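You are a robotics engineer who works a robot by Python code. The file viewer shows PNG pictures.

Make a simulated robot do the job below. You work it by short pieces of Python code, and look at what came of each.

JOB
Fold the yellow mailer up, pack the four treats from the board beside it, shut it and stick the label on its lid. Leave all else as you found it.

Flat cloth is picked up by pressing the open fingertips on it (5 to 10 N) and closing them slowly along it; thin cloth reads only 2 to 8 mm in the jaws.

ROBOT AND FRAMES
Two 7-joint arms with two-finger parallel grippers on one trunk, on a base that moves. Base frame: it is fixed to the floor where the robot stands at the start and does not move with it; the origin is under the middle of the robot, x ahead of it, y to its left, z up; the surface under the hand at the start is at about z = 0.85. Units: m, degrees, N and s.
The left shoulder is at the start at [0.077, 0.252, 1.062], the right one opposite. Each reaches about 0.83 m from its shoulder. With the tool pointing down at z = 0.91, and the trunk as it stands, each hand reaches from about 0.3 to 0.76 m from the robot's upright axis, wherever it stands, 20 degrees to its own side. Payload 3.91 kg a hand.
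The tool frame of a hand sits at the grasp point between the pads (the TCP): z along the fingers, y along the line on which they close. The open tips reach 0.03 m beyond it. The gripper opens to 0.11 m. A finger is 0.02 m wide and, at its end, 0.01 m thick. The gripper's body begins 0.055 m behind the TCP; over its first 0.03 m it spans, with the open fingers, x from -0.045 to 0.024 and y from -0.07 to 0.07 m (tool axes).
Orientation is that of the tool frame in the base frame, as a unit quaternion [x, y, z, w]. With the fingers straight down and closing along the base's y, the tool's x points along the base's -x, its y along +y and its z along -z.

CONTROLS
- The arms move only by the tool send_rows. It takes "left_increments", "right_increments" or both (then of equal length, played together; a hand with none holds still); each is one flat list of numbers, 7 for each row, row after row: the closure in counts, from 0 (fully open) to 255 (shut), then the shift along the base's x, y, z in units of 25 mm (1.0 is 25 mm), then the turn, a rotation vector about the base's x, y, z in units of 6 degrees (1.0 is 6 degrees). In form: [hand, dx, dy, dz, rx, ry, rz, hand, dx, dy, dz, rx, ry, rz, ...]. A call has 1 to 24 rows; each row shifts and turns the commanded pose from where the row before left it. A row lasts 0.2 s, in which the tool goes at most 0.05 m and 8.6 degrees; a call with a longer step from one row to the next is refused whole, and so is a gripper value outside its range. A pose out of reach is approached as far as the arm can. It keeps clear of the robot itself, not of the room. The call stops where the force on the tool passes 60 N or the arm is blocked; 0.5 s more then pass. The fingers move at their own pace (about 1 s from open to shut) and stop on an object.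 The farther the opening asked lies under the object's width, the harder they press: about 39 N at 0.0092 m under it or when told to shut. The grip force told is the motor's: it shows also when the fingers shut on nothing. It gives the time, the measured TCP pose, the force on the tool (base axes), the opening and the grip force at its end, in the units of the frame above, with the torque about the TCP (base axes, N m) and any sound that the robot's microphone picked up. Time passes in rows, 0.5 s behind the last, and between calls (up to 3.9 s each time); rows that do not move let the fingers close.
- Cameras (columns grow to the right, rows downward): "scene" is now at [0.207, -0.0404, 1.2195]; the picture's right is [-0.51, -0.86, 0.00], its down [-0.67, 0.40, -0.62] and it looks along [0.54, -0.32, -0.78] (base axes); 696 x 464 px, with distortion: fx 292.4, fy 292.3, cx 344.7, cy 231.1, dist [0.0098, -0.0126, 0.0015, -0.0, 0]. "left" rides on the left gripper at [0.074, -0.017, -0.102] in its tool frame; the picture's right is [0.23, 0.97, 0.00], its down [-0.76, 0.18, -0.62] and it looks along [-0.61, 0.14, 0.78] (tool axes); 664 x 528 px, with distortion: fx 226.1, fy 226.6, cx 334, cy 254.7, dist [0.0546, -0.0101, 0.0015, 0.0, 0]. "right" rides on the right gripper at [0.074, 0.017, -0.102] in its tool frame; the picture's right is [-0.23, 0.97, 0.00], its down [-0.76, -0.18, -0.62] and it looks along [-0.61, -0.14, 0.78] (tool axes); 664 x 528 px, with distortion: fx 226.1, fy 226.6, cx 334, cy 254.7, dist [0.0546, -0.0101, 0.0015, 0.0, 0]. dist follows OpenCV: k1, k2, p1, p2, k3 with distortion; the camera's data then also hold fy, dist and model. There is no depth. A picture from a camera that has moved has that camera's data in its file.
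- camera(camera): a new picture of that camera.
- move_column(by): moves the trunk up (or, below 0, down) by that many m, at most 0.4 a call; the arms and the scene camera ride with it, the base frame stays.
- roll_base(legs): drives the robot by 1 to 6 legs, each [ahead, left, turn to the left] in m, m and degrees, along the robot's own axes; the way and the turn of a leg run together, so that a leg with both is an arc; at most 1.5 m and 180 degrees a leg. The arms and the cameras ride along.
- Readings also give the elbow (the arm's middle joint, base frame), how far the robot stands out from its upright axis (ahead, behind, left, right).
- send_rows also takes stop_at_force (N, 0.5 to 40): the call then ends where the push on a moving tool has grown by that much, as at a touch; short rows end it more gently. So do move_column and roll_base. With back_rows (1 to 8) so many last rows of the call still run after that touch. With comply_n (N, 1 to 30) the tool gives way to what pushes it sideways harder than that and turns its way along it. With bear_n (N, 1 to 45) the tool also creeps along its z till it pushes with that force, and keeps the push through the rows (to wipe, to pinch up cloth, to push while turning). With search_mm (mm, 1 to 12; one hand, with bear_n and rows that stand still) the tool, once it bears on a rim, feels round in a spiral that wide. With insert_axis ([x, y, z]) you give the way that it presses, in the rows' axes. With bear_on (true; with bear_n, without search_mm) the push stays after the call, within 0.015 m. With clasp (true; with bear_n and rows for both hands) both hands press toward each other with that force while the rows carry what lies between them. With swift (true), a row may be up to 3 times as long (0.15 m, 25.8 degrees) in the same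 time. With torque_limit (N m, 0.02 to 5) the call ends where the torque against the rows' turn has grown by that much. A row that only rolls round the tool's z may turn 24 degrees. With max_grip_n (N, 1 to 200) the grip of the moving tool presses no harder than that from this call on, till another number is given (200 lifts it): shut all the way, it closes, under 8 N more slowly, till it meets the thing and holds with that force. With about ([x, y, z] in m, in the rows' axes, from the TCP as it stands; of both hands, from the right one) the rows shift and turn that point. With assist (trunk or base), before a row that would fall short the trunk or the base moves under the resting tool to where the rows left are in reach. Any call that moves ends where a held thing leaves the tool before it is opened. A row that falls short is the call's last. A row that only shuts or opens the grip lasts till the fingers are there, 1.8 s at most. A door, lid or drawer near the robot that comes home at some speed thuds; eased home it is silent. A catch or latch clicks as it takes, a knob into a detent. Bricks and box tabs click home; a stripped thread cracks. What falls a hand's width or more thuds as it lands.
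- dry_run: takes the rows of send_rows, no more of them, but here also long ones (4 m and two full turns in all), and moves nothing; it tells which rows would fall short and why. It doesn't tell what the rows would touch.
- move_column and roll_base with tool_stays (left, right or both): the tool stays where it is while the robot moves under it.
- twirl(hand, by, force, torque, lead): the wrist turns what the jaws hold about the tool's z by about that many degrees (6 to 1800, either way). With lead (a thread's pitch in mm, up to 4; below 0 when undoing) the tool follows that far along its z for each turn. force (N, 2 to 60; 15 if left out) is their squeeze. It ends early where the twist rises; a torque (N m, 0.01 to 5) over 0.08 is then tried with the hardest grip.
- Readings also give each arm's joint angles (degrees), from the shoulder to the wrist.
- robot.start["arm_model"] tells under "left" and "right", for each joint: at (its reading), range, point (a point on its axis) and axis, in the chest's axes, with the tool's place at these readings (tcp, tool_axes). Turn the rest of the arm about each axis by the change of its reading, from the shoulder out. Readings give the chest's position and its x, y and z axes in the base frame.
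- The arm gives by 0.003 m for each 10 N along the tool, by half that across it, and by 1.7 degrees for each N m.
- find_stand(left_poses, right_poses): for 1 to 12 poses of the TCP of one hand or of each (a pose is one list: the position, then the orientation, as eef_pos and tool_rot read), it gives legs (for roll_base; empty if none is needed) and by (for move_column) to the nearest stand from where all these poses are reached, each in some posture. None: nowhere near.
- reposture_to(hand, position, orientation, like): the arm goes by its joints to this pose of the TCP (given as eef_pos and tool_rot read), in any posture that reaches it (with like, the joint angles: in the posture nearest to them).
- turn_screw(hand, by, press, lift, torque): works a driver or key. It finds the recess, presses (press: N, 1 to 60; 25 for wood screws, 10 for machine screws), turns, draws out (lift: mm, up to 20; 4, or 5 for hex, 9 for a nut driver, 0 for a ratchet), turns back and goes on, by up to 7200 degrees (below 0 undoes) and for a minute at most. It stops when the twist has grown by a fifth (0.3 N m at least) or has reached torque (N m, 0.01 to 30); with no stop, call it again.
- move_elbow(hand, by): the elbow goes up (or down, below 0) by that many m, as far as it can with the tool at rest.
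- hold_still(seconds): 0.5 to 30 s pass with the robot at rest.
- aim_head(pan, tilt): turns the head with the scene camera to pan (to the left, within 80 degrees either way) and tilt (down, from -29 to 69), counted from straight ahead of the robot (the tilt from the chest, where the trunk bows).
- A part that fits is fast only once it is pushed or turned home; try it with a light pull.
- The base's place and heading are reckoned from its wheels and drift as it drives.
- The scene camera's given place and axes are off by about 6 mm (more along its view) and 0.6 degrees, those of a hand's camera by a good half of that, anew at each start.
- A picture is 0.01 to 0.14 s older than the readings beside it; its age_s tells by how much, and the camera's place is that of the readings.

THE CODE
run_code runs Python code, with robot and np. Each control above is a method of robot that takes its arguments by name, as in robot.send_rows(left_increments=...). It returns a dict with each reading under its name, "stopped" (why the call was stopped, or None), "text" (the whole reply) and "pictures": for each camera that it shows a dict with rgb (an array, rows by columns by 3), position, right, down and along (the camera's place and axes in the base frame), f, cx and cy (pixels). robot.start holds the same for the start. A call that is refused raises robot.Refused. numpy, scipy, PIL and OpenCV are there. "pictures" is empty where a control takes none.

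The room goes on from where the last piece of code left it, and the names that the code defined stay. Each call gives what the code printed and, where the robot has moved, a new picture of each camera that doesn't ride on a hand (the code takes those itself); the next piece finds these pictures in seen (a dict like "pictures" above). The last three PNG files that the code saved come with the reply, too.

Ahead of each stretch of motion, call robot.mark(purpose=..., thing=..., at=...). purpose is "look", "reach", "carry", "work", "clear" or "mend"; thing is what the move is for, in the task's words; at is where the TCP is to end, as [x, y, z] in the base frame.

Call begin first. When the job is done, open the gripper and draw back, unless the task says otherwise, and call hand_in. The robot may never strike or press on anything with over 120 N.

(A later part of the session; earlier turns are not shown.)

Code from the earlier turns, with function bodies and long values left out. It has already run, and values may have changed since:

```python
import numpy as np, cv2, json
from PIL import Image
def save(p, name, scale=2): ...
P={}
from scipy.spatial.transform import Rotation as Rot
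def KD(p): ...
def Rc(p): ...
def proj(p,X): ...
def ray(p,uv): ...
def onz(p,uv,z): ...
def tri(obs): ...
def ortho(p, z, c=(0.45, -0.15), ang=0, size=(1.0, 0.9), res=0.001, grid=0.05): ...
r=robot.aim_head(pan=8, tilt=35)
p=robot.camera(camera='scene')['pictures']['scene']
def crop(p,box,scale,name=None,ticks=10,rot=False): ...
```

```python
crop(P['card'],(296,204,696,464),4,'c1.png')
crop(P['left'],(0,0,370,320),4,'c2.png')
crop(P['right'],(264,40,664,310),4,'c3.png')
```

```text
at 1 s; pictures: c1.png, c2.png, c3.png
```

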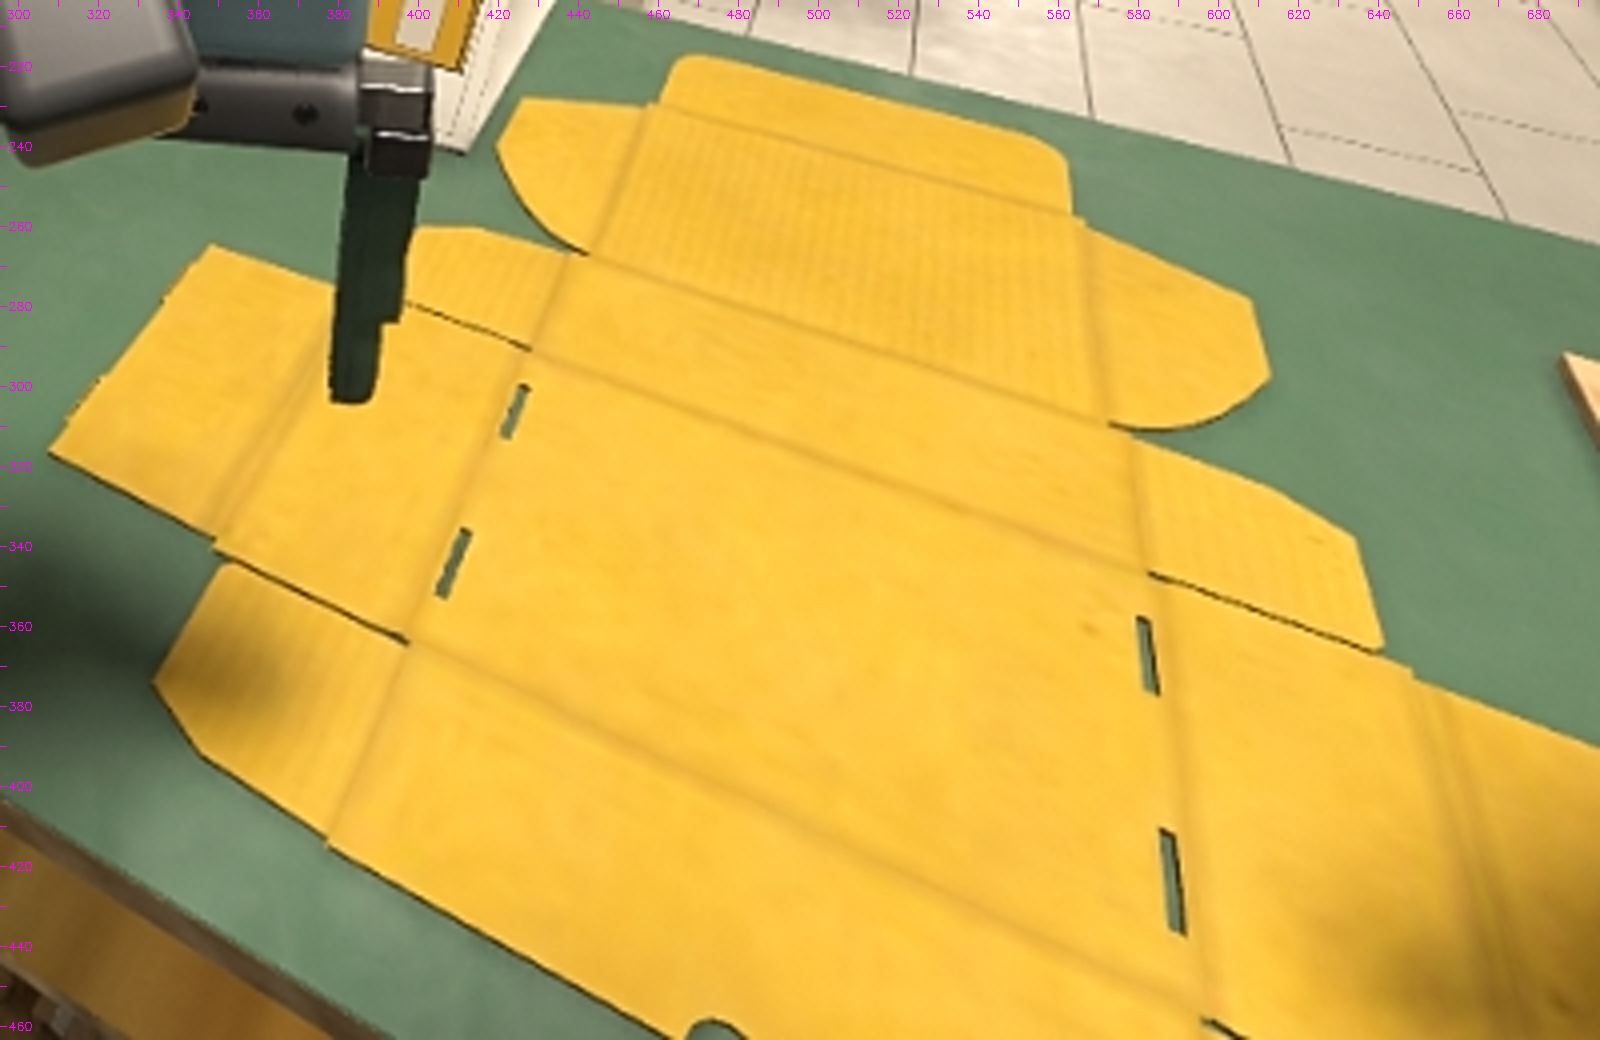

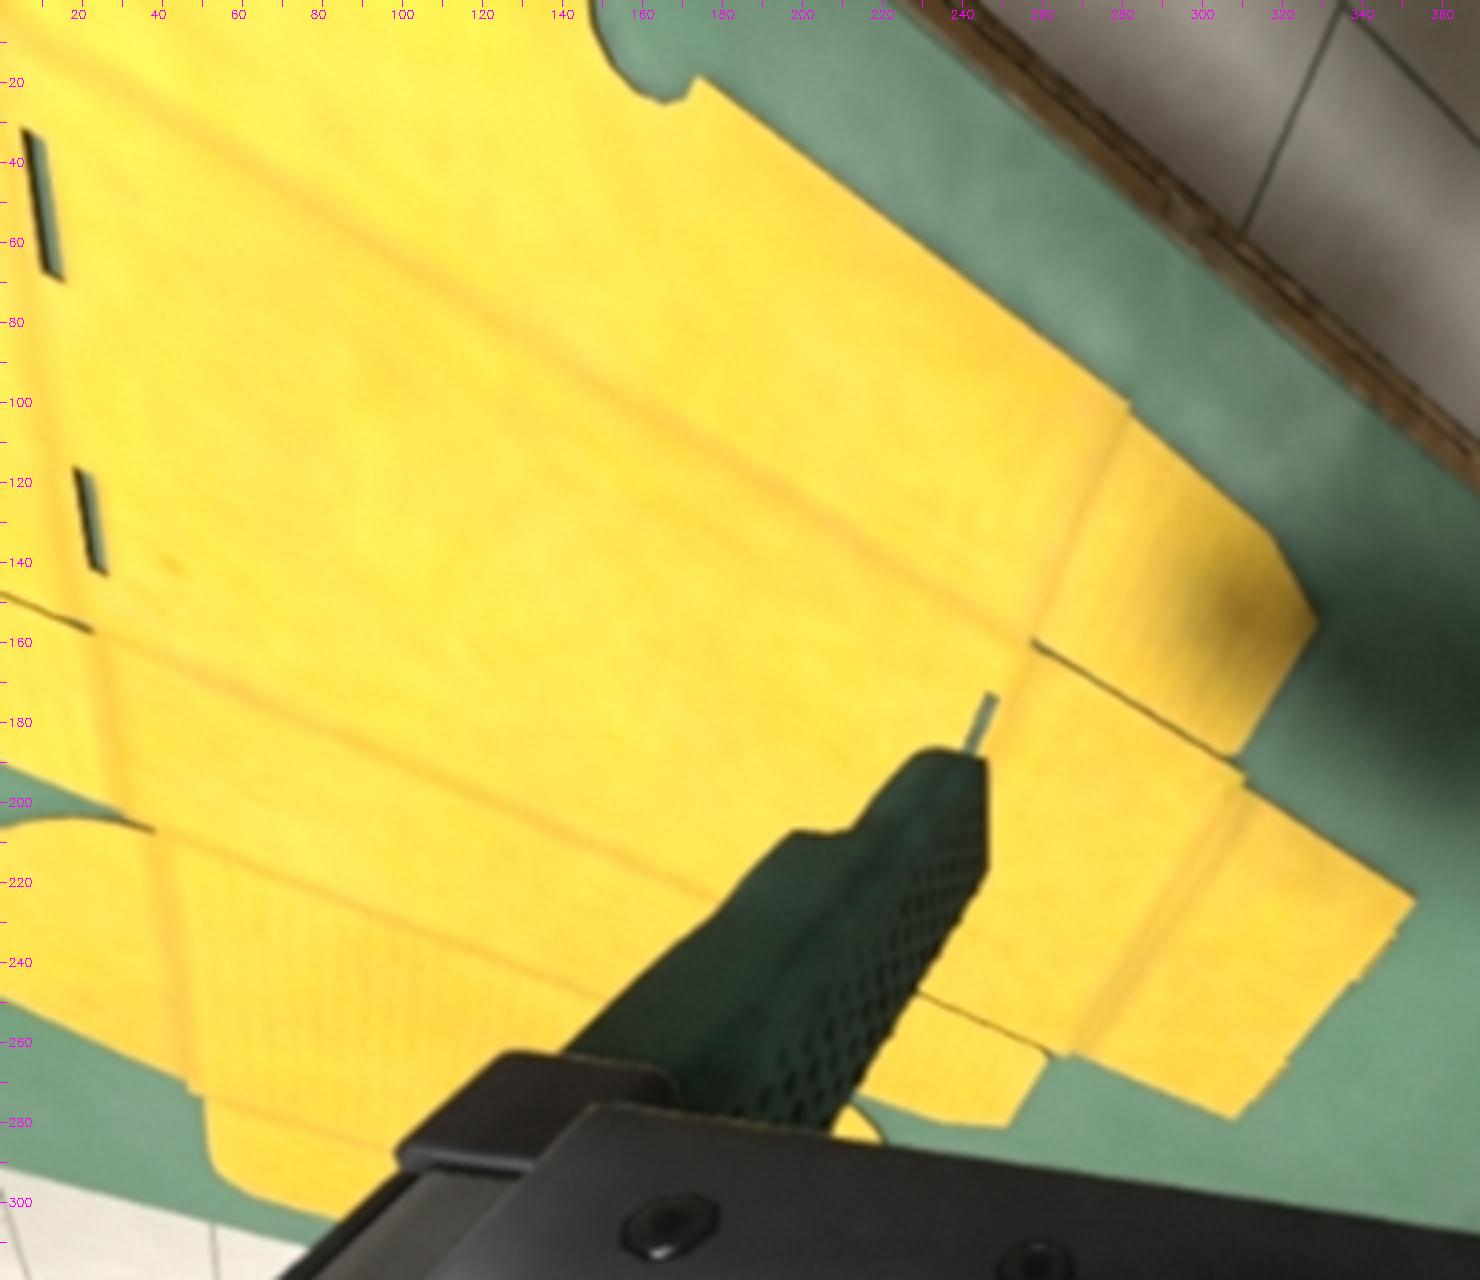

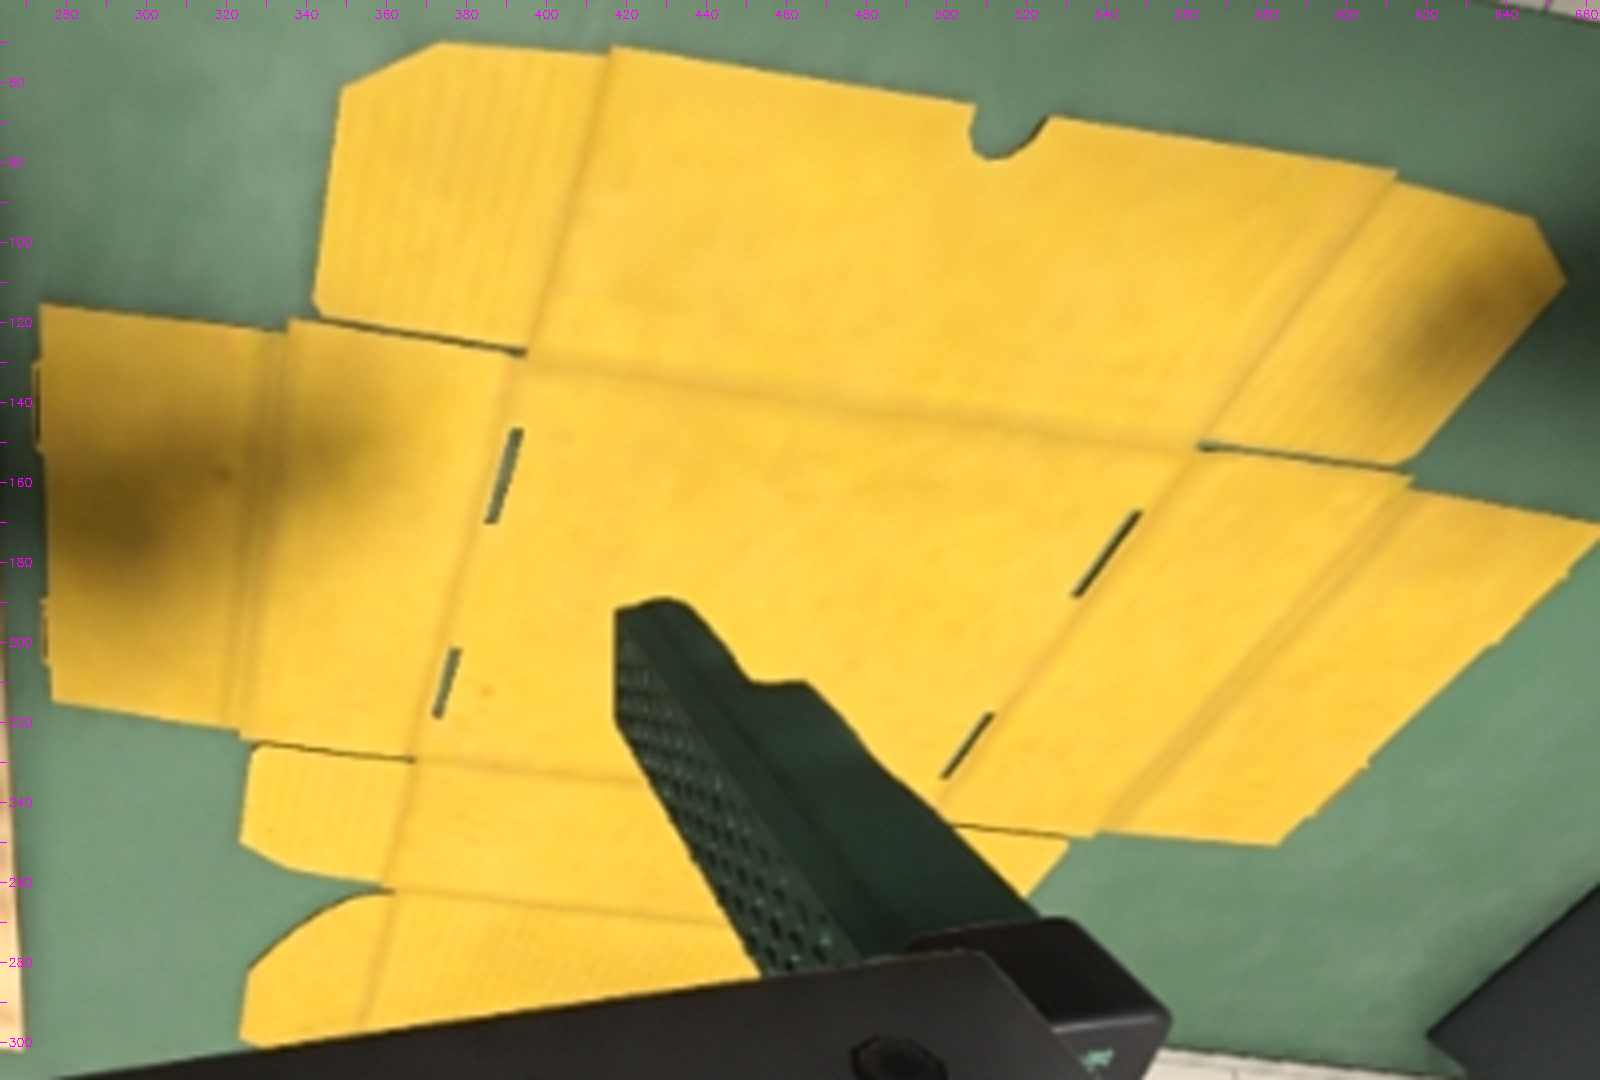

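```python
from scipy.optimize import least_squares
org={'scene':(120,90),'card':(296,204),'left':(0,0),'right':(264,40)}
S,C,Lc,Rr='scene','card','left','right'
pts={
'bFL':{S:(513,711),C:(408,641),Lc:(1032,642),Rr:(1199,445)},
'bFR':{S:(1131,620),C:(1202,1020),Rr:(526,353)},
'bBL':{S:(522,411),C:(531,349)},
'bBR':{S:(1028,350),C:(1148,573),Lc:(94,631),Rr:(415,761)},
'sLF':{S:(526,626),C:(453,563),Rr:(1108,554)},
'sLB':{S:(530,472),C:(515,411),Rr:(968,746)},
'sRF':{S:(1092,546),C:(1173,882),Lc:(43,205),Rr:(504,476)},
'sRB':{S:(1042,407),C:(1148,656),Lc:(91,521),Rr:(447,684)},
'fwL':{S:(509,902),C:(327,847),Lc:(1130,402),Rr:(1397,171)},
'fwR':{S:(1191,790),Rr:(612,45)},
'nL':{S:(829,849),Lc:(698,75),Rr:(1049,116)},
'nR':{S:(893,839),Rr:(976,105)},
'eFL1':{S:(287,886),C:(153,684),Lc:(1318,623),Rr:(1567,281)},
'eFL2':{S:(360,913),C:(202,756),Lc:(1270,533),Rr:(1535,217)},
'eFR1':{S:(1364,713),Rr:(342,89)},
'eFR2':{S:(1315,755),Rr:(440,42)},
'oLF':{S:(290,745),C:(212,548),Lc:(1246,774),Rr:(1413,476)},
'iLF':{S:(59,762),C:(48,453),Lc:(1417,901)},
'iLB':{S:(145,469),C:(211,244),Lc:(1235,1120),Rr:(1278,845)},
'oLB':{S:(340,434),Lc:(1068,1057),Rr:(1094,837)},
'oRF':{S:(1319,593),Rr:(289,319)},
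'iRF':{S:(1498,549),Rr:(41,303)},
'iRB':{S:(1354,321),Rr:(52,701)},
'oRB':{S:(1190,331),C:(1412,668),Rr:(240,738)},
'eBL1':{S:(367,347),Lc:(1007,1127)},
'eBR1':{S:(1143,261),C:(1356,538),Rr:(240,842)},
'eBR2':{S:(1087,249),C:(1270,487),Rr:(290,869)},
'lhL':{S:(543,301),C:(589,255)},
'lhR':{S:(977,253),C:(1109,424),Lc:(155,831),Rr:(395,892)},
'wR1':{S:(1069,169),C:(1271,377),Rr:(249,970)},
'wR2':{S:(1044,114),C:(1252,299),Rr:(240,1037)},
'wL1':{S:(413,234),C:(497,146)},
'wL2':{S:(421,177),C:(521,98)},
'lfR':{S:(922,98),C:(1084,217),Lc:(188,1092)},
'lfL':{S:(547,133),C:(648,103)},
}
OB={k:{c:np.array(org[c])+(np.array(q)+0.5)/4-0.5 for c,q in v.items()} for k,v in pts.items()}
def corr(p,e):
    q=dict(p); R0=Rc(p); R1=Rot.from_rotvec(e[3:6]).as_matrix()@R0
    q['position']=np.array(p['position'])+e[:3]@R0
    q['right'],q['down'],q['along']=R1
    return q
names=list(OB)
X0=np.array([onz(P['scene'],[OB[k]['scene']],0.858)[0] for k in names])
camof={'scene':0,'card':0,'left':1,'right':2}
sig=np.array([[.004,.004,.006]+[np.radians(.45)]*3,[.0022,.0022,.003]+[np.radians(.25)]*3,[.0022,.0022,.003]+[np.radians(.25)]*3])
def res(x):
    E=x[:18].reshape(3,6); X=x[18:].reshape(-1,3)
    Q={c:corr(P[c],E[i]) for c,i in camof.items()}
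    r=[(E/sig).ravel()]
    for k,Xk in zip(names,X):
        for c,uv in OB[k].items(): r.append((proj(Q[c],Xk)[0]-uv)/0.4)
    zb=np.array([X[names.index(k),2] for k in ['bFL','bFR','bBL','bBR','sLF','sLB','sRF','sRB']])
    r.append((zb-zb.mean())/0.0005)
    return np.concatenate(r)
sol=least_squares(res,np.r_[np.zeros(18),X0.ravel()],loss='soft_l1')
E=sol.x[:18].reshape(3,6); X=sol.x[18:].reshape(-1,3)
print(np.round(E[:,:3]*1000,1),np.round(np.degrees(E[:,3:]),2),np.sqrt(np.mean(sol.fun**2)))
XP=dict(zip(names,X))
c0=np.mean([XP[k] for k in ['sLF','sLB','sRF','sRB']],0)
v=(XP['sLF']+XP['sLB']-XP['sRF']-XP['sRB']); ang=np.degrees(np.arctan2(v[1],v[0]))-90
print(c0,ang)
Rb=Rot.from_euler('z',ang,degrees=True).as_matrix()
for k in names: print(k,np.round((XP[k]-c0)@Rb*1000,1),len(OB[k]))
```

```text
[[ 5.8  2.1 -4.2]
 [-2.2  0.2  0.9]
 [ 0.5 -0.3  0.5]] [[ 0.46 -0.21 -0.05]
 [ 0.24  0.26  0.13]
 [-0.05  0.1   0.29]] 0.3933325937057388
[ 0.49463943 -0.17284576  0.85414919] -20.603101934937342
bFL [-7.810e+01  1.163e+02 -1.000e-01] 4
bFR [ -78.4 -116.4   -0.2] 3
bBL [ 7.910e+01  1.161e+02 -1.000e-01] 2
bBR [  79.2 -116.    -0.2] 4
sLF [-40.8 112.4  -0. ] 3
sLB [ 40.8 112.3   0. ] 3
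sRF [ -40.6 -112.4   -0. ] 4
sRB [  40.6 -112.4    0. ] 4
fwL [-151.5  115.6   -1.1] 4
fwR [-151.6 -116.2   -0.9] 2
nL [-151.5   10.5   -0.6] 3
nR [-151.5  -11.    -0.9] 2
eFL1 [-133.4  187.7   -0.2] 4
eFL2 [-146.5  162.7   -0. ] 4
eFR1 [-133.4 -187.9    0.2] 2
eFR2 [-146.3 -163.2    0.2] 2
oLF [-77.5 194.4  -1.4] 4
iLF [-68.7 275.5  -3.9] 3
iLB [ 70.6 273.5   1. ] 4
oLB [ 77.7 194.2   0.6] 3
oRF [ -77.3 -194.8   -2.5] 2
iRF [-7.070e+01 -2.734e+02  1.000e-01] 2
iRB [  71.3 -273.8    0.5] 2
oRB [  77.6 -194.1    1.1] 3
eBL1 [ 1.347e+02  1.883e+02 -1.000e-01] 2
eBR1 [ 133.6 -188.2    0.7] 3
eBR2 [ 146.4 -162.5    1.1] 3
lhL [153.  107.6   1. ] 2
lhR [ 155.2 -108.7   -1. ] 4
wR1 [ 219.2 -174.    -0.7] 3
wR2 [ 270.5 -173.     1.9] 3
wL1 [213.8 172.1   4.1] 2
wL2 [280.3 175.9  -5.7] 2
lfR [ 301.6 -107.4    1.1] 3
lfL [313.7 108.7  -6.9] 2
at 1 s; pictures: none, as the robot has not moved
```

```python
AM=robot.start['arm_model']
def fk_chest(h,q):
    m=AM[h]; R=np.eye(3); t=np.zeros(3); P_=[];A_=[]
    for i in range(7):
        p=np.array(m['point'][i]); a=np.array(m['axis'][i]); a=a/np.linalg.norm(a)
        P_.append(R@p+t); A_.append(R@a)
        Ri=Rot.from_rotvec(a*np.radians(q[i]-m['at'][i])).as_matrix()
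        t=R@(p-Ri@p)+t; R=R@Ri
    return R@np.array(m['tcp'])+t, R@np.array(m['tool_axes']).T, np.array(P_), np.array(A_)
def fk(h,q,chest):
    cp,cR=chest
    p,R,P_,A_=fk_chest(h,q)
    return cp+cR@p, cR@R, cp+P_@cR.T, A_@cR.T
def chest_of(r): return np.array(r['chest position']), np.array(r['chest axes']).T
ch=chest_of(r)
for h in ['left','right']:
    p,R,P_,A_=fk(h,r[h+'_joint angles'],ch); print(h,np.round(p,4),np.round(R,3).tolist()); print(np.round(P_,3))
    p,R,P_,A_=fk_chest(h,np.zeros(7)); print('zero',np.round(p,3),np.round(R,2).tolist(),np.round(P_,3).tolist(),np.round(A_,2).tolist())
a=crop(P['card'],(230,215,420,320),7); b=crop(P['scene'],(430,0,620,125),7)
Image.fromarray(np.vstack([a,b])).save('c1.png')
a=crop(P['left'],(140,170,520,340),4); b=crop(P['right'],(140,170,520,340),4)
Image.fromarray(np.vstack([a,b])).save('c2.png')
```

```text
left [0.4292 0.0581 1.0521] [[-1.0, 0.0, -0.001], [0.0, 1.0, 0.001], [0.001, 0.001, -1.0]]
[[0.078 0.181 1.063]
 [0.078 0.251 1.063]
 [0.172 0.284 1.072]
 [0.399 0.333 1.106]
 [0.429 0.247 1.153]
 [0.429 0.058 1.242]
 [0.429 0.058 1.187]]
zero [ 0.02   0.252 -0.83 ] [[-1.0, 0.0, 0.0], [0.0, 1.0, 0.0], [-0.0, 0.0, -1.0]] [[0.02, 0.182, 0.0], [0.02, 0.252, 0.0], [0.02, 0.252, -0.1], [0.05, 0.252, -0.333], [0.02, 0.252, -0.431], [0.02, 0.252, -0.64], [0.02, 0.252, -0.695]] [[0.0, -1.0, 0.0], [1.0, 0.0, 0.0], [-0.0, 0.0, 1.0], [-0.0, -1.0, -0.0], [-0.0, -0.0, 1.0], [-0.0, -1.0, -0.0], [-0.0, -0.0, 1.0]]
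right [ 0.3823 -0.3367  1.0927] [[-1.0, -0.002, 0.002], [-0.001, 1.0, -0.001], [-0.002, -0.001, -1.0]]
[[ 0.078 -0.183  1.063]
 [ 0.078 -0.253  1.063]
 [ 0.086 -0.335  1.119]
 [ 0.133 -0.518  1.259]
 [ 0.223 -0.472  1.279]
 [ 0.382 -0.337  1.283]
 [ 0.382 -0.337  1.228]]
zero [ 0.02  -0.252 -0.83 ] [[-1.0, 0.0, 0.0], [0.0, 1.0, -0.0], [-0.0, -0.0, -1.0]] [[0.02, -0.182, 0.0], [0.02, -0.252, 0.0], [0.02, -0.252, -0.1], [0.05, -0.252, -0.333], [0.02, -0.252, -0.431], [0.02, -0.252, -0.64], [0.02, -0.252, -0.695]] [[0.0, -1.0, 0.0], [-1.0, 0.0, -0.0], [-0.0, -0.0, -1.0], [0.0, -1.0, 0.0], [-0.0, -0.0, -1.0], [-0.0, -1.0, 0.0], [0.0, -0.0, -1.0]]
at 1 s; pictures: c1.png, c2.png
```

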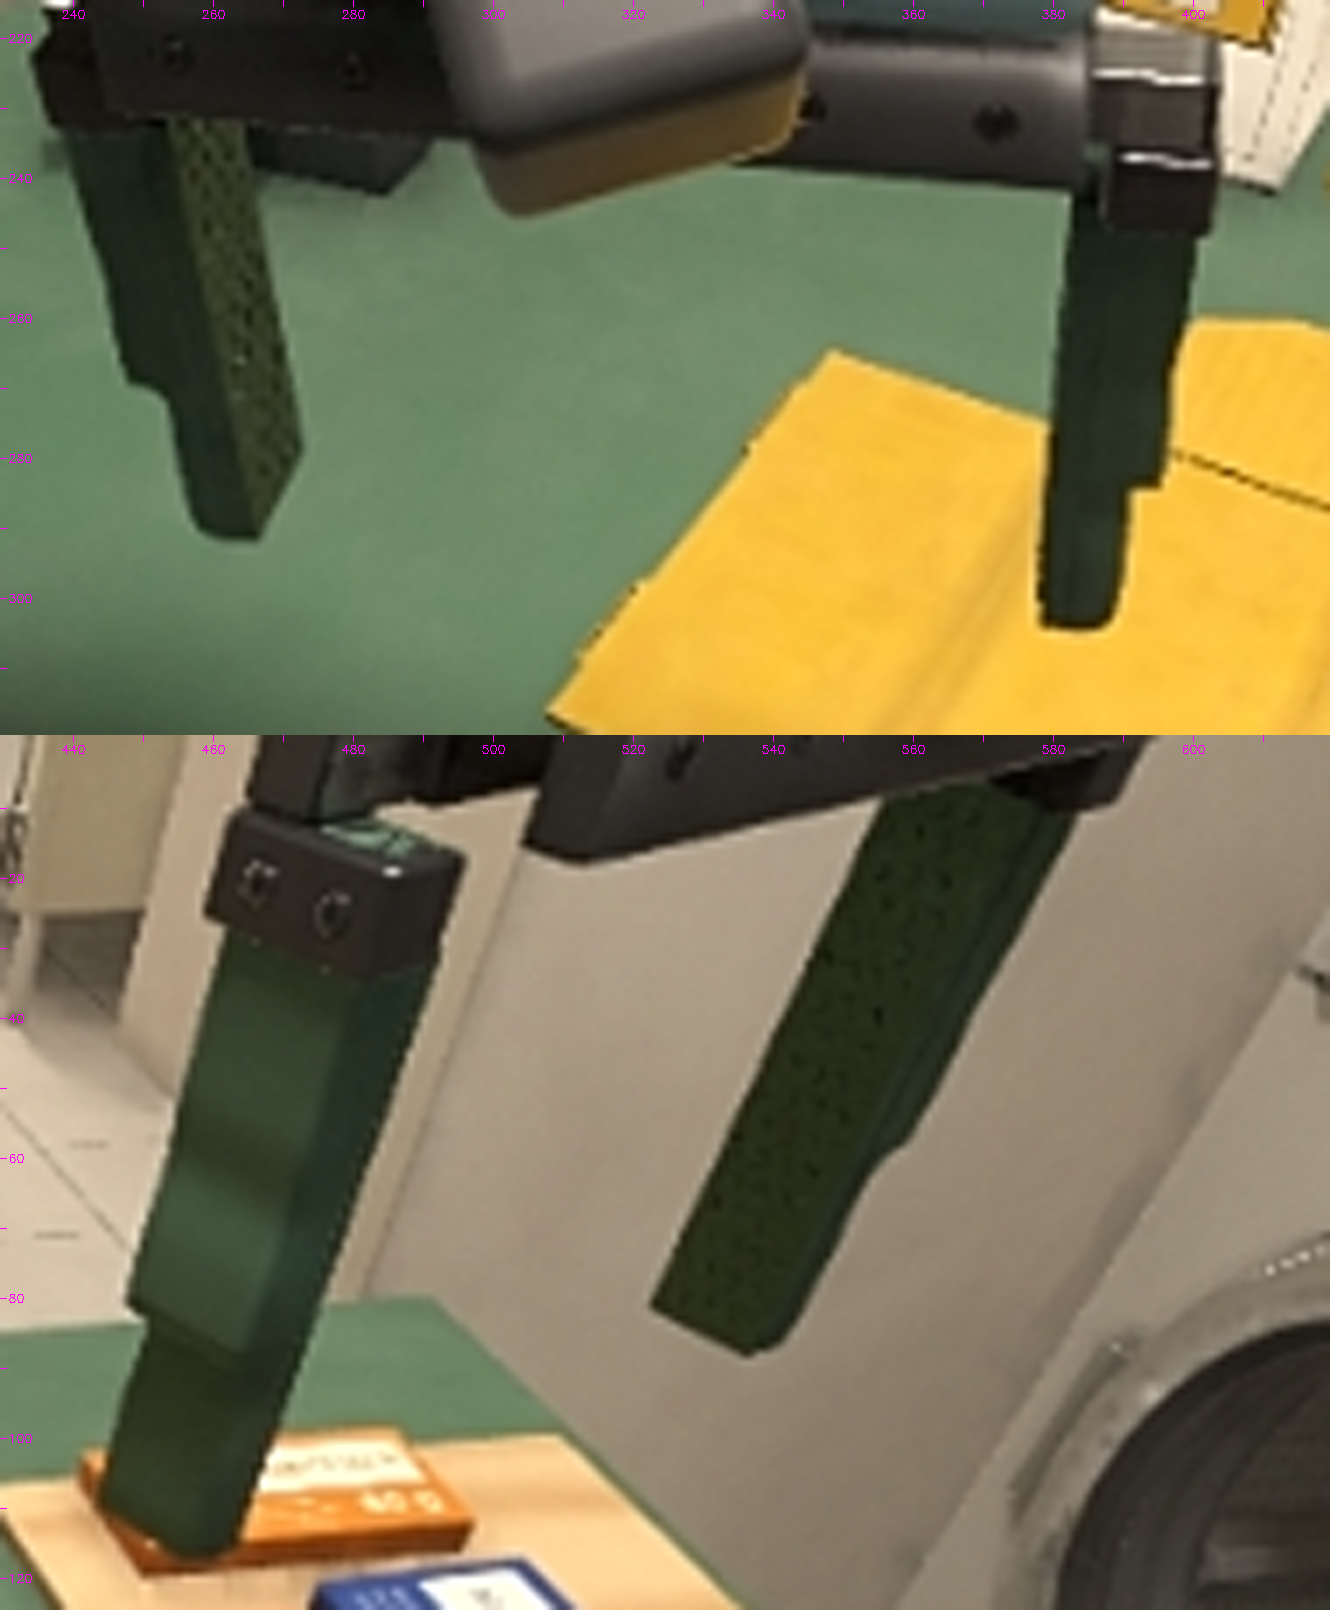

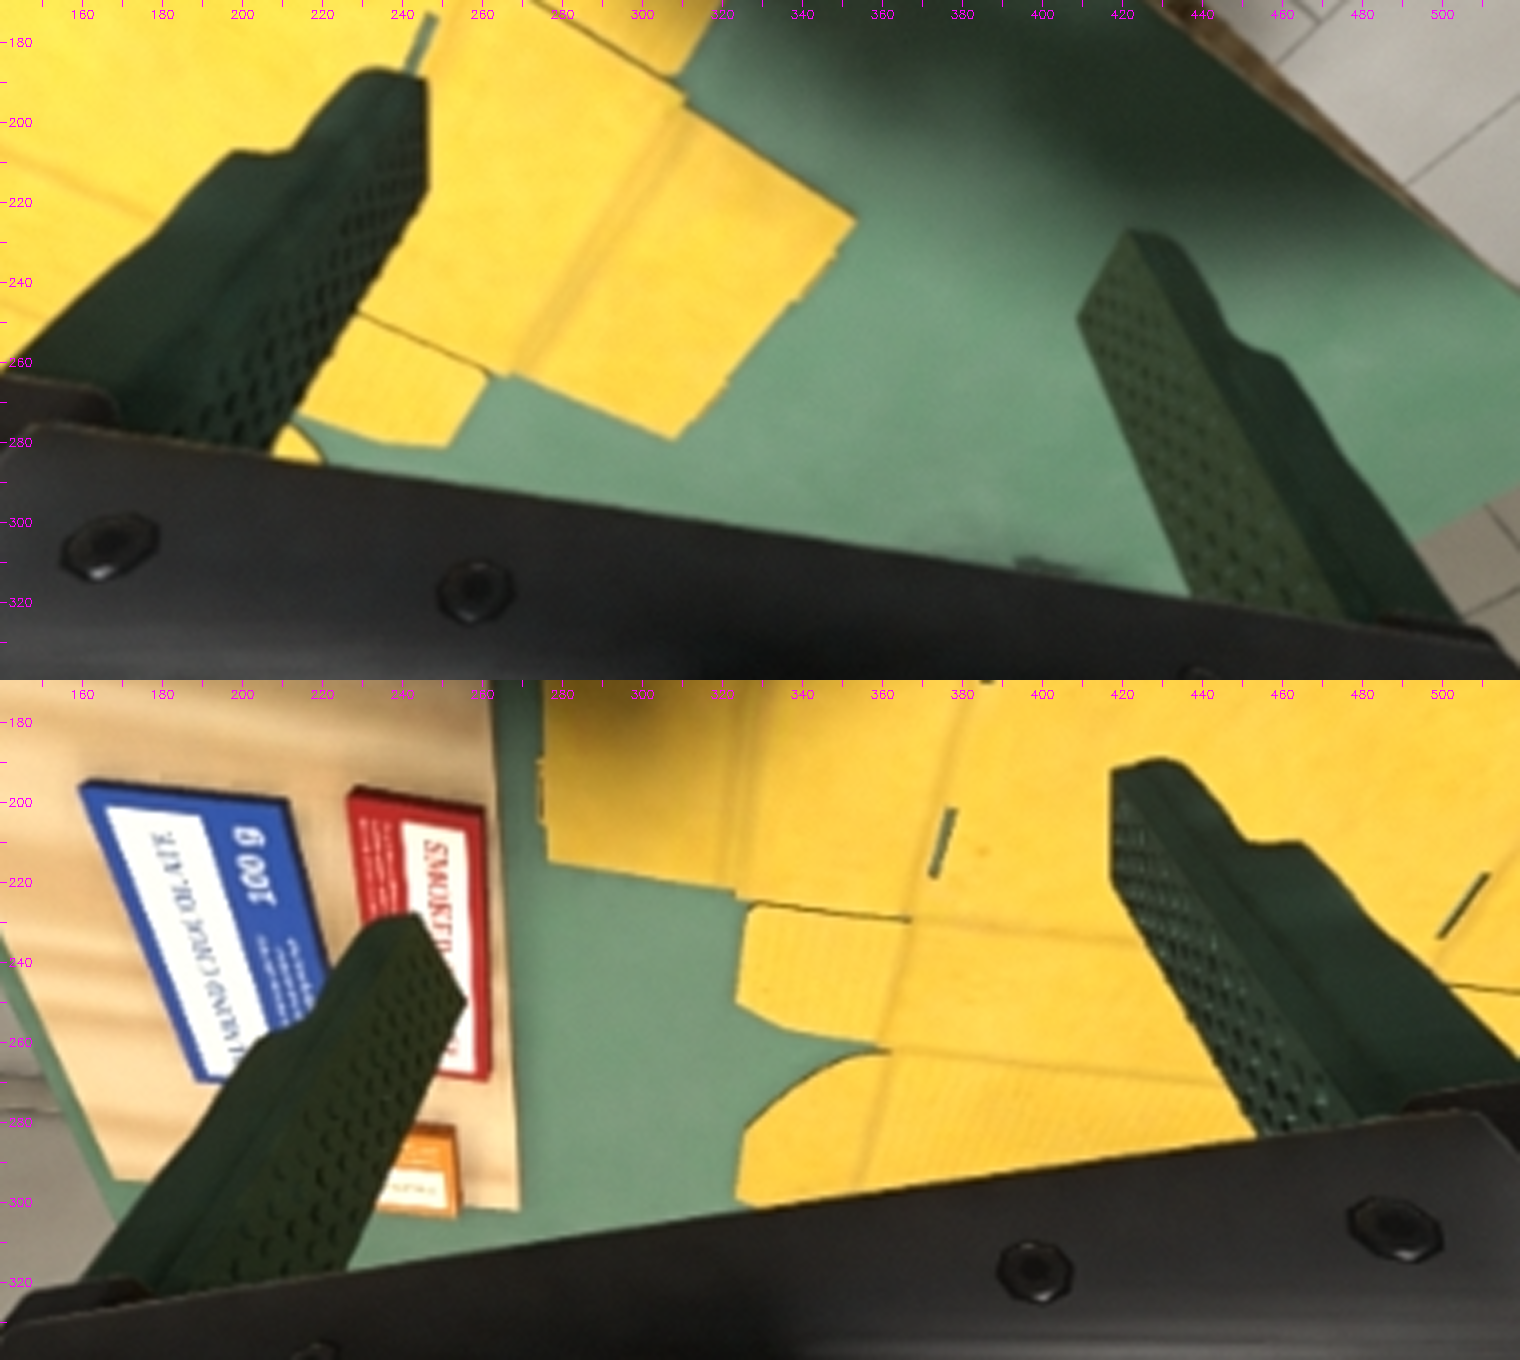

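```python
def cp_(o,s,q): return np.array(o)+(np.array(q)+0.5)/s-0.5
def T(r,h): return np.array(r[h+'_eef_pos']), Rot.from_quat(r[h+'_tool_rot']).as_matrix()
FING=[('left','left',(10,-55,30),cp_((140,170),4,(428,80))),('left','left',(-10,-55,30),cp_((140,170),4,(429,187))),
('left','left',(10,55,30),cp_((140,170),4,(1128,229))),('left','left',(-10,55,30),cp_((140,170),4,(1077,319))),
('right','right',(10,-55,30),cp_((140,170),4,(417,232))),('right','right',(-10,-55,30),cp_((140,170),4,(467,321))),
('right','right',(10,55,30),cp_((140,170),4,(1110,90))),('right','right',(-10,55,30),cp_((140,170),4,(1110,197))),
('card','left',(10,55,30),cp_((230,215),7,(261,541))),('card','left',(-10,55,30),cp_((230,215),7,(303,446))),('card','left',(10,-55,30),cp_((230,215),7,(1039,625))),
('scene','right',(-10,-55,30),cp_((430,0),7,(650,571))),('scene','right',(10,-55,30),cp_((430,0),7,(747,622)))]
def res2(x):
    r0=res(x[:-2]); E=x[:18].reshape(3,6); Q={c:corr(P[c],E[i]) for c,i in camof.items()}
    rr=[]
    for c,h,pt,uv in FING:
        p,R=T(robot.start,h); pt=np.array(pt)/1000.; pt[0]*=1+x[-1]; pt[2]+=x[-2]
        rr.append((proj(Q[c],p+R@pt)[0]-uv)/0.6)
    X=x[18:-2].reshape(-1,3)
    return np.r_[r0,np.concatenate(rr),x[-2]/0.0005,x[-1]/0.05,(X[:,2]-X[:,2].mean())/0.0004]
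sol2=least_squares(res2,np.r_[sol.x,0,0],loss='soft_l1')
E=sol2.x[:18].reshape(3,6); X=sol2.x[18:-2].reshape(-1,3)
print(np.round(E[:,:3]*1000,1),np.round(np.degrees(E[:,3:]),2),np.sqrt(np.mean(sol2.fun**2)),sol2.x[-2:])
print(np.round(sol2.fun[-len(X)-28:-len(X)-2]*0.6,1))
XP=dict(zip(names,X))
c0=np.mean([XP[k] for k in ['sLF','sLB','sRF','sRB']],0)
v=(XP['sLF']+XP['sLB']-XP['sRF']-XP['sRB']); ang=np.degrees(np.arctan2(v[1],v[0]))-90
print(c0,ang)
np.set_printoptions(suppress=True,linewidth=150)
Rb=Rot.from_euler('z',ang,degrees=True).as_matrix()
for k in names: print(k,np.round((XP[k]-c0)@Rb*1000,1),end='; ')
ECAM={'scene':E[0],'left':E[1],'right':E[2]}
def cam(c):
    return corr(robot.camera(camera=c)['pictures'][c],ECAM[c])
Image.fromarray(ortho(corr(P['scene'],E[0]),c0[2],c=c0[:2],ang=ang,size=(1.3,0.9))).save('o1.png')
```

```text
[[ 4.4  3.9 -1.2]
 [-0.2 -1.   5.9]
 [ 3.3 -0.6  4.2]] [[ 0.52 -0.1  -0.01]
 [ 0.14  0.3   0.26]
 [-0.22  0.13  0.4 ]] 0.5637830532602808 [-0.00015026 -0.06705197]
[ 0.3 -0.4  0.4  0.6 -0.7 -0.  -0.4 -0.3  0.9 -0.6  0.6 -0.5  0.   0.3
 -0.2  0.9  0.5 -0.2  0.8  0.3 -0.8 -0.2  0.4 -0.6  0.5 -1. ]
[ 0.49607655 -0.17076542  0.85026816] -20.511251906307336
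bFL [-78.2 116.3  -0. ]; bFR [ -78.5 -116.4   -0. ]; bBL [ 79.1 116.1  -0. ]; bBR [  79.1 -115.9   -0.1]; sLF [-40.8 112.5  -0. ]; sLB [ 40.8 112.3  -0. ]; sRF [ -40.6 -112.4    0. ]; sRB [  40.6 -112.4    0. ]; fwL [-151.6  115.5   -0.4]; fwR [-151.8 -116.1   -0.1]; nL [-151.5   10.7   -0.1]; nR [-151.7  -11.1   -0.1]; eFL1 [-133.5  187.6   -0. ]; eFL2 [-146.6  162.7    0.1]; eFR1 [-133.6 -187.8    0. ]; eFR2 [-146.5 -163.1    0. ]; oLF [-77.7 193.9  -0.4]; iLF [-71.  273.3  -0.1]; iLB [ 71.1 273.8   0.1]; oLB [ 77.8 194.2   0. ]; oRF [ -77.9 -194.5   -0.2]; iRF [ -70.8 -273.6   -0. ]; iRB [  71.5 -274.1   -0. ]; oRB [  78.4 -194.6    0.1]; eBL1 [134.2 188.1  -0. ]; eBR1 [ 134.2 -188.5    0. ]; eBR2 [ 147.3 -162.9    0. ]; lhL [154.3 107.8  -0. ]; lhR [ 154.3 -108.3   -0.2]; wR1 [ 218.3 -173.7   -0.1]; wR2 [ 272.5 -173.6    0. ]; wL1 [219.7 173.6  -0. ]; wL2 [271.4 174.   -0.1]; lfR [ 303.1 -108.1    0. ]; lfL [302.4 107.6  -0.1];
at 1 s; pictures: o1.png
```

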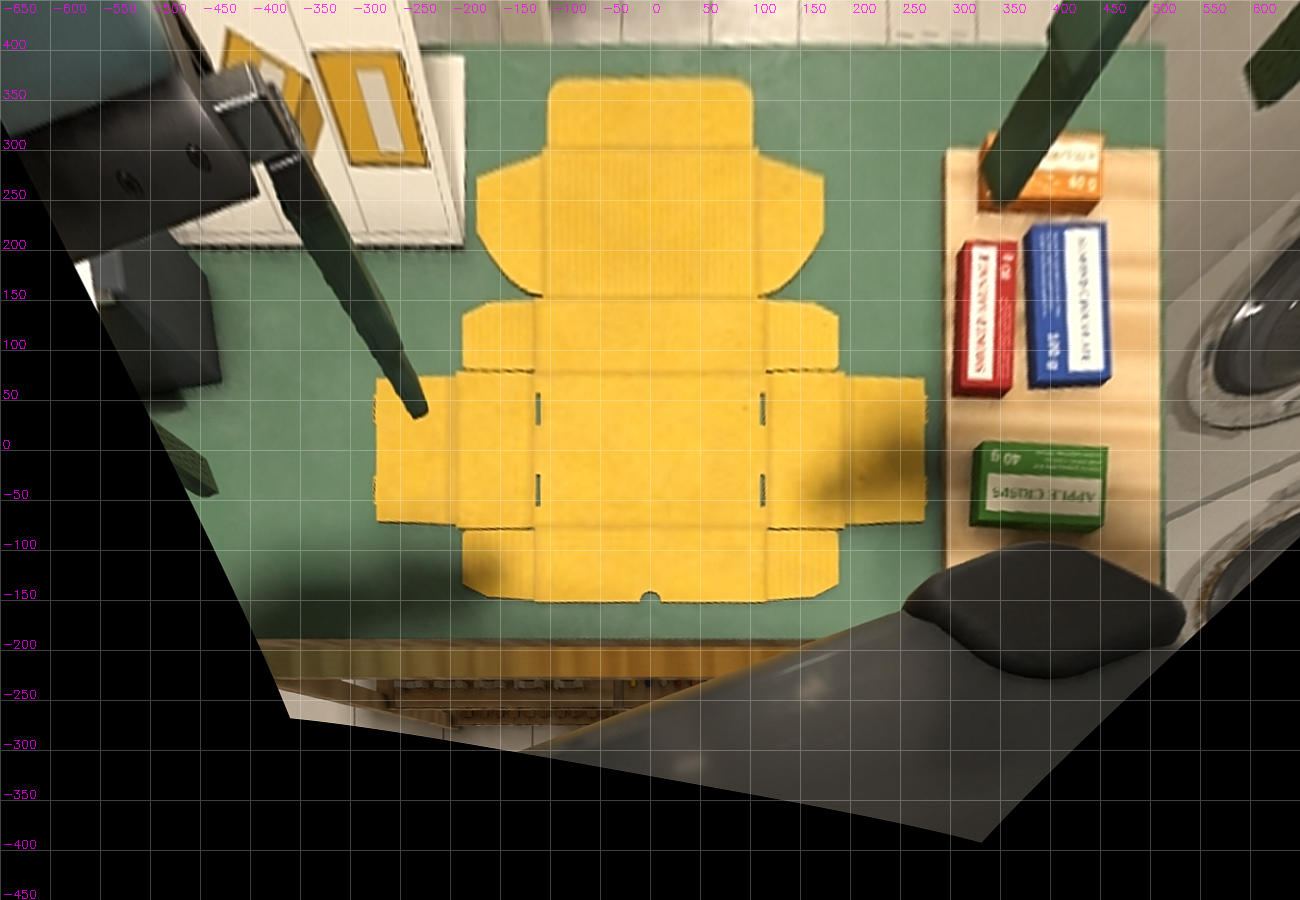

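```python
RNG=np.array(AM['left']['range'])
def ik(h,p,R,q0,chest,wq=None,iters=60,elb=None):
    q=np.array(q0,float)
    for it in range(iters):
        pc,Rc_,P_,A_=fk(h,q,chest)
        e=np.r_[p-pc,0.2*Rot.from_matrix(R@Rc_.T).as_rotvec()]
        J=np.vstack([np.cross(A_,pc-P_).T,0.2*A_.T])
        Ji=J.T@np.linalg.inv(J@J.T+1e-5*np.eye(6))
        mid=RNG.mean(1);hw=(RNG[:,1]-RNG[:,0])/2
        g=-((q-mid)/hw)**5*0.15 if wq is None else np.radians(np.array(wq)-q)*0.1
        dq=Ji@e+(np.eye(7)-Ji@J)@g*(it<iters-8)
        m=np.abs(dq).max()
        if m>0.25: dq*=0.25/m
        q=np.clip(q+np.degrees(dq),RNG[:,0],RNG[:,1])
    pc,Rc_,P_,A_=fk(h,q,chest)
    return q,np.linalg.norm(p-pc),np.degrees(Rot.from_matrix(R@Rc_.T).magnitude()),P_
BO=np.array([c0[0],c0[1],0.850]); BA=ang
def RB(): return Rot.from_euler('z',BA,degrees=True).as_matrix()
def W(u,v,z): return BO+RB()@np.array([u,v,z])/1000.
def Bc(X): return (np.array(X)-BO)@RB()*1000
R0=np.diag([-1.,1,-1])
def O(yaw=0,lu=0,lv=0):
    # yaw about z from the default (camera toward robot); lu/lv: the top of the tool leans toward +u / +v
    return RB()@Rot.from_rotvec(np.radians([-lv,lu,0])).as_matrix()@Rot.from_euler('z',yaw,degrees=True).as_matrix()@R0
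def turned(ch,deg,dx=0,dz=0):
    Rz=Rot.from_euler('z',deg,degrees=True).as_matrix(); return Rz@(ch[0]+np.array([dx,0,dz])),Rz@ch[1]
tests=[('front',(-100,-85,30),(90,0,0)),('front2',(20,-85,70),(90,0,0)),('earB',(108,-135,30),(0,0,0)),('wing',(240,-120,30),(0,0,0)),('side',(0,-222,30),(0,0,0)),('side2',(0,-118,60),(0,0,0)),('hold',(0,-70,30),(0,0,-15)),('green',(-40,-380,45),(90,0,0)),('blue',(140,-405,45),(0,0,0)),('orange',(265,-375,45),(90,0,0))]
for dx,dz in [(0,0),(0.05,0),(0,0.1)]:
  ch2=turned(ch,ang,dx,dz); print('dx,dz',dx,dz)
  for nm,pp,oo in tests:
    s=nm.ljust(7)
    for q0 in ([23.6,124.5,32.3,117.4,129.6,-90.9,40.3],[127.5,40,-64.1,104.6,-77.2,90,-90.2],[127.5,40,-64.1,104.6,103,-90,90]):
        q,ep,er,P_=ik('right',W(*pp),O(*oo),q0,ch2)
        s+=' | %s %.0f %.0f ez%.2f'%(np.round(q).astype(int),ep*1000,er,P_[3,2])
    print(s)
```

```text
dx,dz 0 0
front   | [-46 147  78 116  97 -79  -2] 41 7 ez1.12 | [ 125   27  -91  116  -88   89 -172] 0 9 ez1.08 | [126  27 -93 116  92 -88  -1] 0 0 ez1.08
front2  | [-46 147  81  90 101 -86 -22] 92 12 ez1.12 | [ 124   21  -85   88  -88   96 -172] 0 31 ez1.08 | [129  21 -91  88  96 -92 -23] 0 0 ez1.10
earB    | [-52 147  80  71  98 -85  50] 121 13 ez1.09 | [ 125   18  -94   66  -86   88 -132] 0 0 ez1.08 | [123  18 -89  66  90 -91  48] 0 0 ez1.07
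wing    | [-55 147  81  37  99 -87  33] 316 29 ez1.07 | [ 122   -2  -86   20  -95   91 -158] 59 1 ez1.06 | [122  -2 -84  20  83 -91  22] 59 1 ez1.06
side    | [-36 141  62 102 104 -73  57] 0 0 ez1.15 | [ 125   43  -93  102  -88   89 -121] 0 0 ez1.08 | [123  43 -90 102  91 -90  59] 0 0 ez1.07
side2   | [-44 147  77  97 102 -83  68] 45 6 ez1.13 | [ 130   27  -94   96  -83   89 -111] 0 0 ez1.10 | [128  28 -91  96  95 -91  69] 0 0 ez1.09
hold    | [-48 147  78  97 103 -67  67] 46 6 ez1.11 | [ 120   28  -86   97  -87   79 -111] 0 0 ez1.05 | [117  27 -83  97  91 -81  69] 0 0 ez1.04
green   | [-17 121  41 109 105 -73 -51] 0 0 ez1.17 | [ 116   67  -78  109  -91   96 -172] 0 56 ez1.05 | [119  67 -82 109  90 -95 -48] 0 0 ez1.06
blue    | [-45 144  64  51 110 -83  12] 0 0 ez1.11 | [ 125   38  -92   51  -88   92 -167] 0 0 ez1.08 | [122  38 -85  51  87 -94  13] 0 0 ez1.07
orange  | [-56 147  62   2 119 -90 -96] 278 25 ez1.06 | [ 124   17  -84   16  -97   91 -172] 71 98 ez1.07 | [123  19 -82  23  80 -93 -86] 76 2 ez1.07
dx,dz 0.05 0
front   | [-45 147  78 126  96 -78   7] 34 6 ez1.12 | [ 127   27  -93  125  -87   87 -172] 0 0 ez1.09 | [127  27 -93 125  93 -87   8] 0 0 ez1.08
front2  | [-43 147  80 101 102 -84 -14] 62 9 ez1.13 | [ 124   24  -84  100  -87   96 -172] 0 22 ez1.07 | [129  24 -91 100  97 -91 -14] 0 0 ez1.10
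earB    | [-49 147  78  84  99 -82  58] 70 8 ez1.10 | [ 126   25  -95   82  -86   87 -122] 0 0 ez1.08 | [124  25 -91  82  91 -90  58] 0 0 ez1.07
wing    | [-54 147  81  50  98 -86  40] 242 23 ez1.08 | [ 123   -3  -88   21  -92   91 -156] 12 0 ez1.07 | [121  -3 -81  21  81 -92  24] 12 0 ez1.06
side    | [-32 137  59 114 102 -71  64] 0 0 ez1.16 | [ 125   48  -92  114  -88   89 -113] 0 0 ez1.07 | [123  48 -90 114  91 -90  67] 0 0 ez1.07
side2   | [-40 147  75 108 103 -80  76] 22 4 ez1.14 | [ 130   31  -93  108  -83   89 -103] 0 0 ez1.10 | [129  31 -91 108  96 -90  77] 0 0 ez1.10
hold    | [-45 147  75 109 101 -64  75] 23 3 ez1.12 | [ 119   31  -87  109  -88   78 -103] 0 0 ez1.05 | [117  31 -83 109  90 -81  77] 0 0 ez1.04
green   | [ -7 116  33 120 103 -73 -47] 0 0 ez1.17 | [ 110   73  -72  120  -90   97 -172] 0 52 ez1.05 | [115  74 -77 120  91 -96 -44] 0 0 ez1.05
blue    | [-37 135  56  72 110 -78  20] 0 0 ez1.14 | [ 125   49  -91   72  -89   92 -157] 0 0 ez1.07 | [122  49 -86  72  89 -94  23] 0 0 ez1.07
orange  | [-55 147  74  11 107 -90 -93] 206 19 ez1.07 | [ 124   15  -85   11  -94   92 -172] 25 102 ez1.07 | [123  17 -79  16  79 -93 -91] 28 1 ez1.07
dx,dz 0 0.1
front   | [-59 147  75 114  82 -76   0] 52 8 ez1.15 | [ 126   24 -111  113  -95   71 -172] 0 8 ez1.17 | [113  27 -96 113  78 -84  -2] 0 0 ez1.11
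front2  | [-56 147  79  91  91 -79 -21] 100 12 ez1.16 | [ 122   20  -98   88  -90   82 -172] 0 31 ez1.16 | [117  21 -92  88  85 -86 -23] 0 0 ez1.13
earB    | [-61 147  78  69  92 -77  50] 138 14 ez1.14 | [ 115   17  -95   63  -93   81 -133] 0 0 ez1.12 | [111  17 -87  63  81 -85  46] 0 0 ez1.10
wing    | [-62 147  79  37  96 -79  34] 335 30 ez1.13 | [ 113   -1  -87   22  -97   83 -156] 68 1 ez1.11 | [113  -1 -86  22  81 -83  24] 68 1 ez1.11
side    | [-46 143  58 100  96 -64  59] 0 0 ez1.20 | [ 114   42  -95  100  -98   81 -121] 0 0 ez1.12 | [110  42 -89 100  80 -84  58] 0 0 ez1.11
side2   | [-54 147  75  96  92 -76  70] 53 7 ez1.17 | [ 119   27  -97   96  -94   82 -111] 0 0 ez1.14 | [116  27 -92  96  84 -85  69] 0 0 ez1.13
hold    | [-59 147  74  95  94 -60  67] 60 7 ez1.15 | [ 109   27  -90   94  -96   72 -114] 0 0 ez1.09 | [105  27 -83  94  81 -76  66] 0 0 ez1.07
green   | [-29 124  38 107  98 -59 -49] 0 0 ez1.24 | [ 116   66  -96  107  -96   80 -172] 0 56 ez1.14 | [103  66 -80 107  81 -85 -49] 0 0 ez1.12
blue    | [-54 146  61  49 110 -73  11] 0 0 ez1.17 | [ 115   37  -90   49  -91   82 -168] 0 0 ez1.13 | [111  36 -80  49  81 -86  12] 0 0 ez1.11
orange  | [-64 147  62   4 120 -81 -96] 282 24 ez1.12 | [ 115   16  -84   16  -97   83 -172] 77 98 ez1.12 | [116   9 -82   2  81 -84 -97] 83 2 ez1.13
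at 1 s; pictures: none, as the robot has not moved
```

```python
def pose7(p,R): return [float(x) for x in np.r_[p,Rot.from_matrix(R).as_quat()]]
Rp=[pose7(W(*pp),O(*oo)) for nm,pp,oo in tests if nm not in('orange',)]
Lp=[pose7(W(pp[0],-pp[1],pp[2]),O(-oo[0],oo[1],-oo[2])) for nm,pp,oo in tests[:7]]
for a,b in [(Lp,Rp),(Lp,Rp+[pose7(W(265,-375,45),O(90))])]:
    try:
        f=robot.find_stand(left_poses=a,right_poses=b); print(f['text'])
    except Exception as e: print(e)
```

```text
legs: None
by: None
legs: None
by: None
at 1 s; pictures: scene
```

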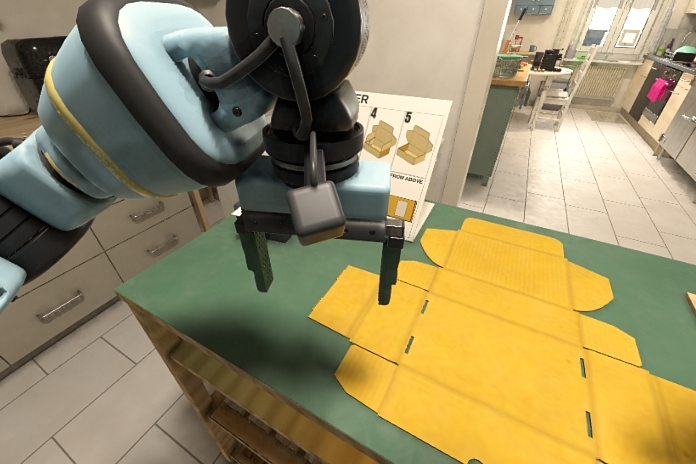

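```python
def fs(a,b):
    kw={}
    if a: kw['left_poses']=a
    if b: kw['right_poses']=b
    try: return robot.find_stand(**kw)['text'].replace('\n','; ')
    except Exception as e: return str(e)
for u in [108,150,180,210,240]:
    print(u,fs([pose7(W(u,135,30),O(0))],[pose7(W(u,-135,30),O(0))]))
print('orange',fs(None,[pose7(W(265,-375,45),O(90))]))
sel=[0,1,2,4,5,6]
print('fold',fs([Lp[i] for i in sel],[Rp[i] for i in sel]))
```

```text
108 legs: [[0.075, 0.075, 0.0], [0.0, 0.0, -30.0]]; by: -0.1
150 legs: [[0.075, 0.075, 0.0], [0.0, 0.0, -15.0]]; by: -0.1
180 legs: None; by: None
210 legs: [[1.125, -0.525, 0.0], [0.0, 0.0, -30.0]]; by: 0.1
240 legs: [[1.125, -0.525, 0.0], [0.0, 0.0, -15.0]]; by: 0.1
orange legs: [[-0.075, -0.3, 0.0], [0.0, 0.0, 30.0]]; by: 0.0
fold legs: [[0.0, -0.075, 0.0], [0.0, 0.0, -15.0]]; by: -0.1
at 1 s; pictures: scene
```

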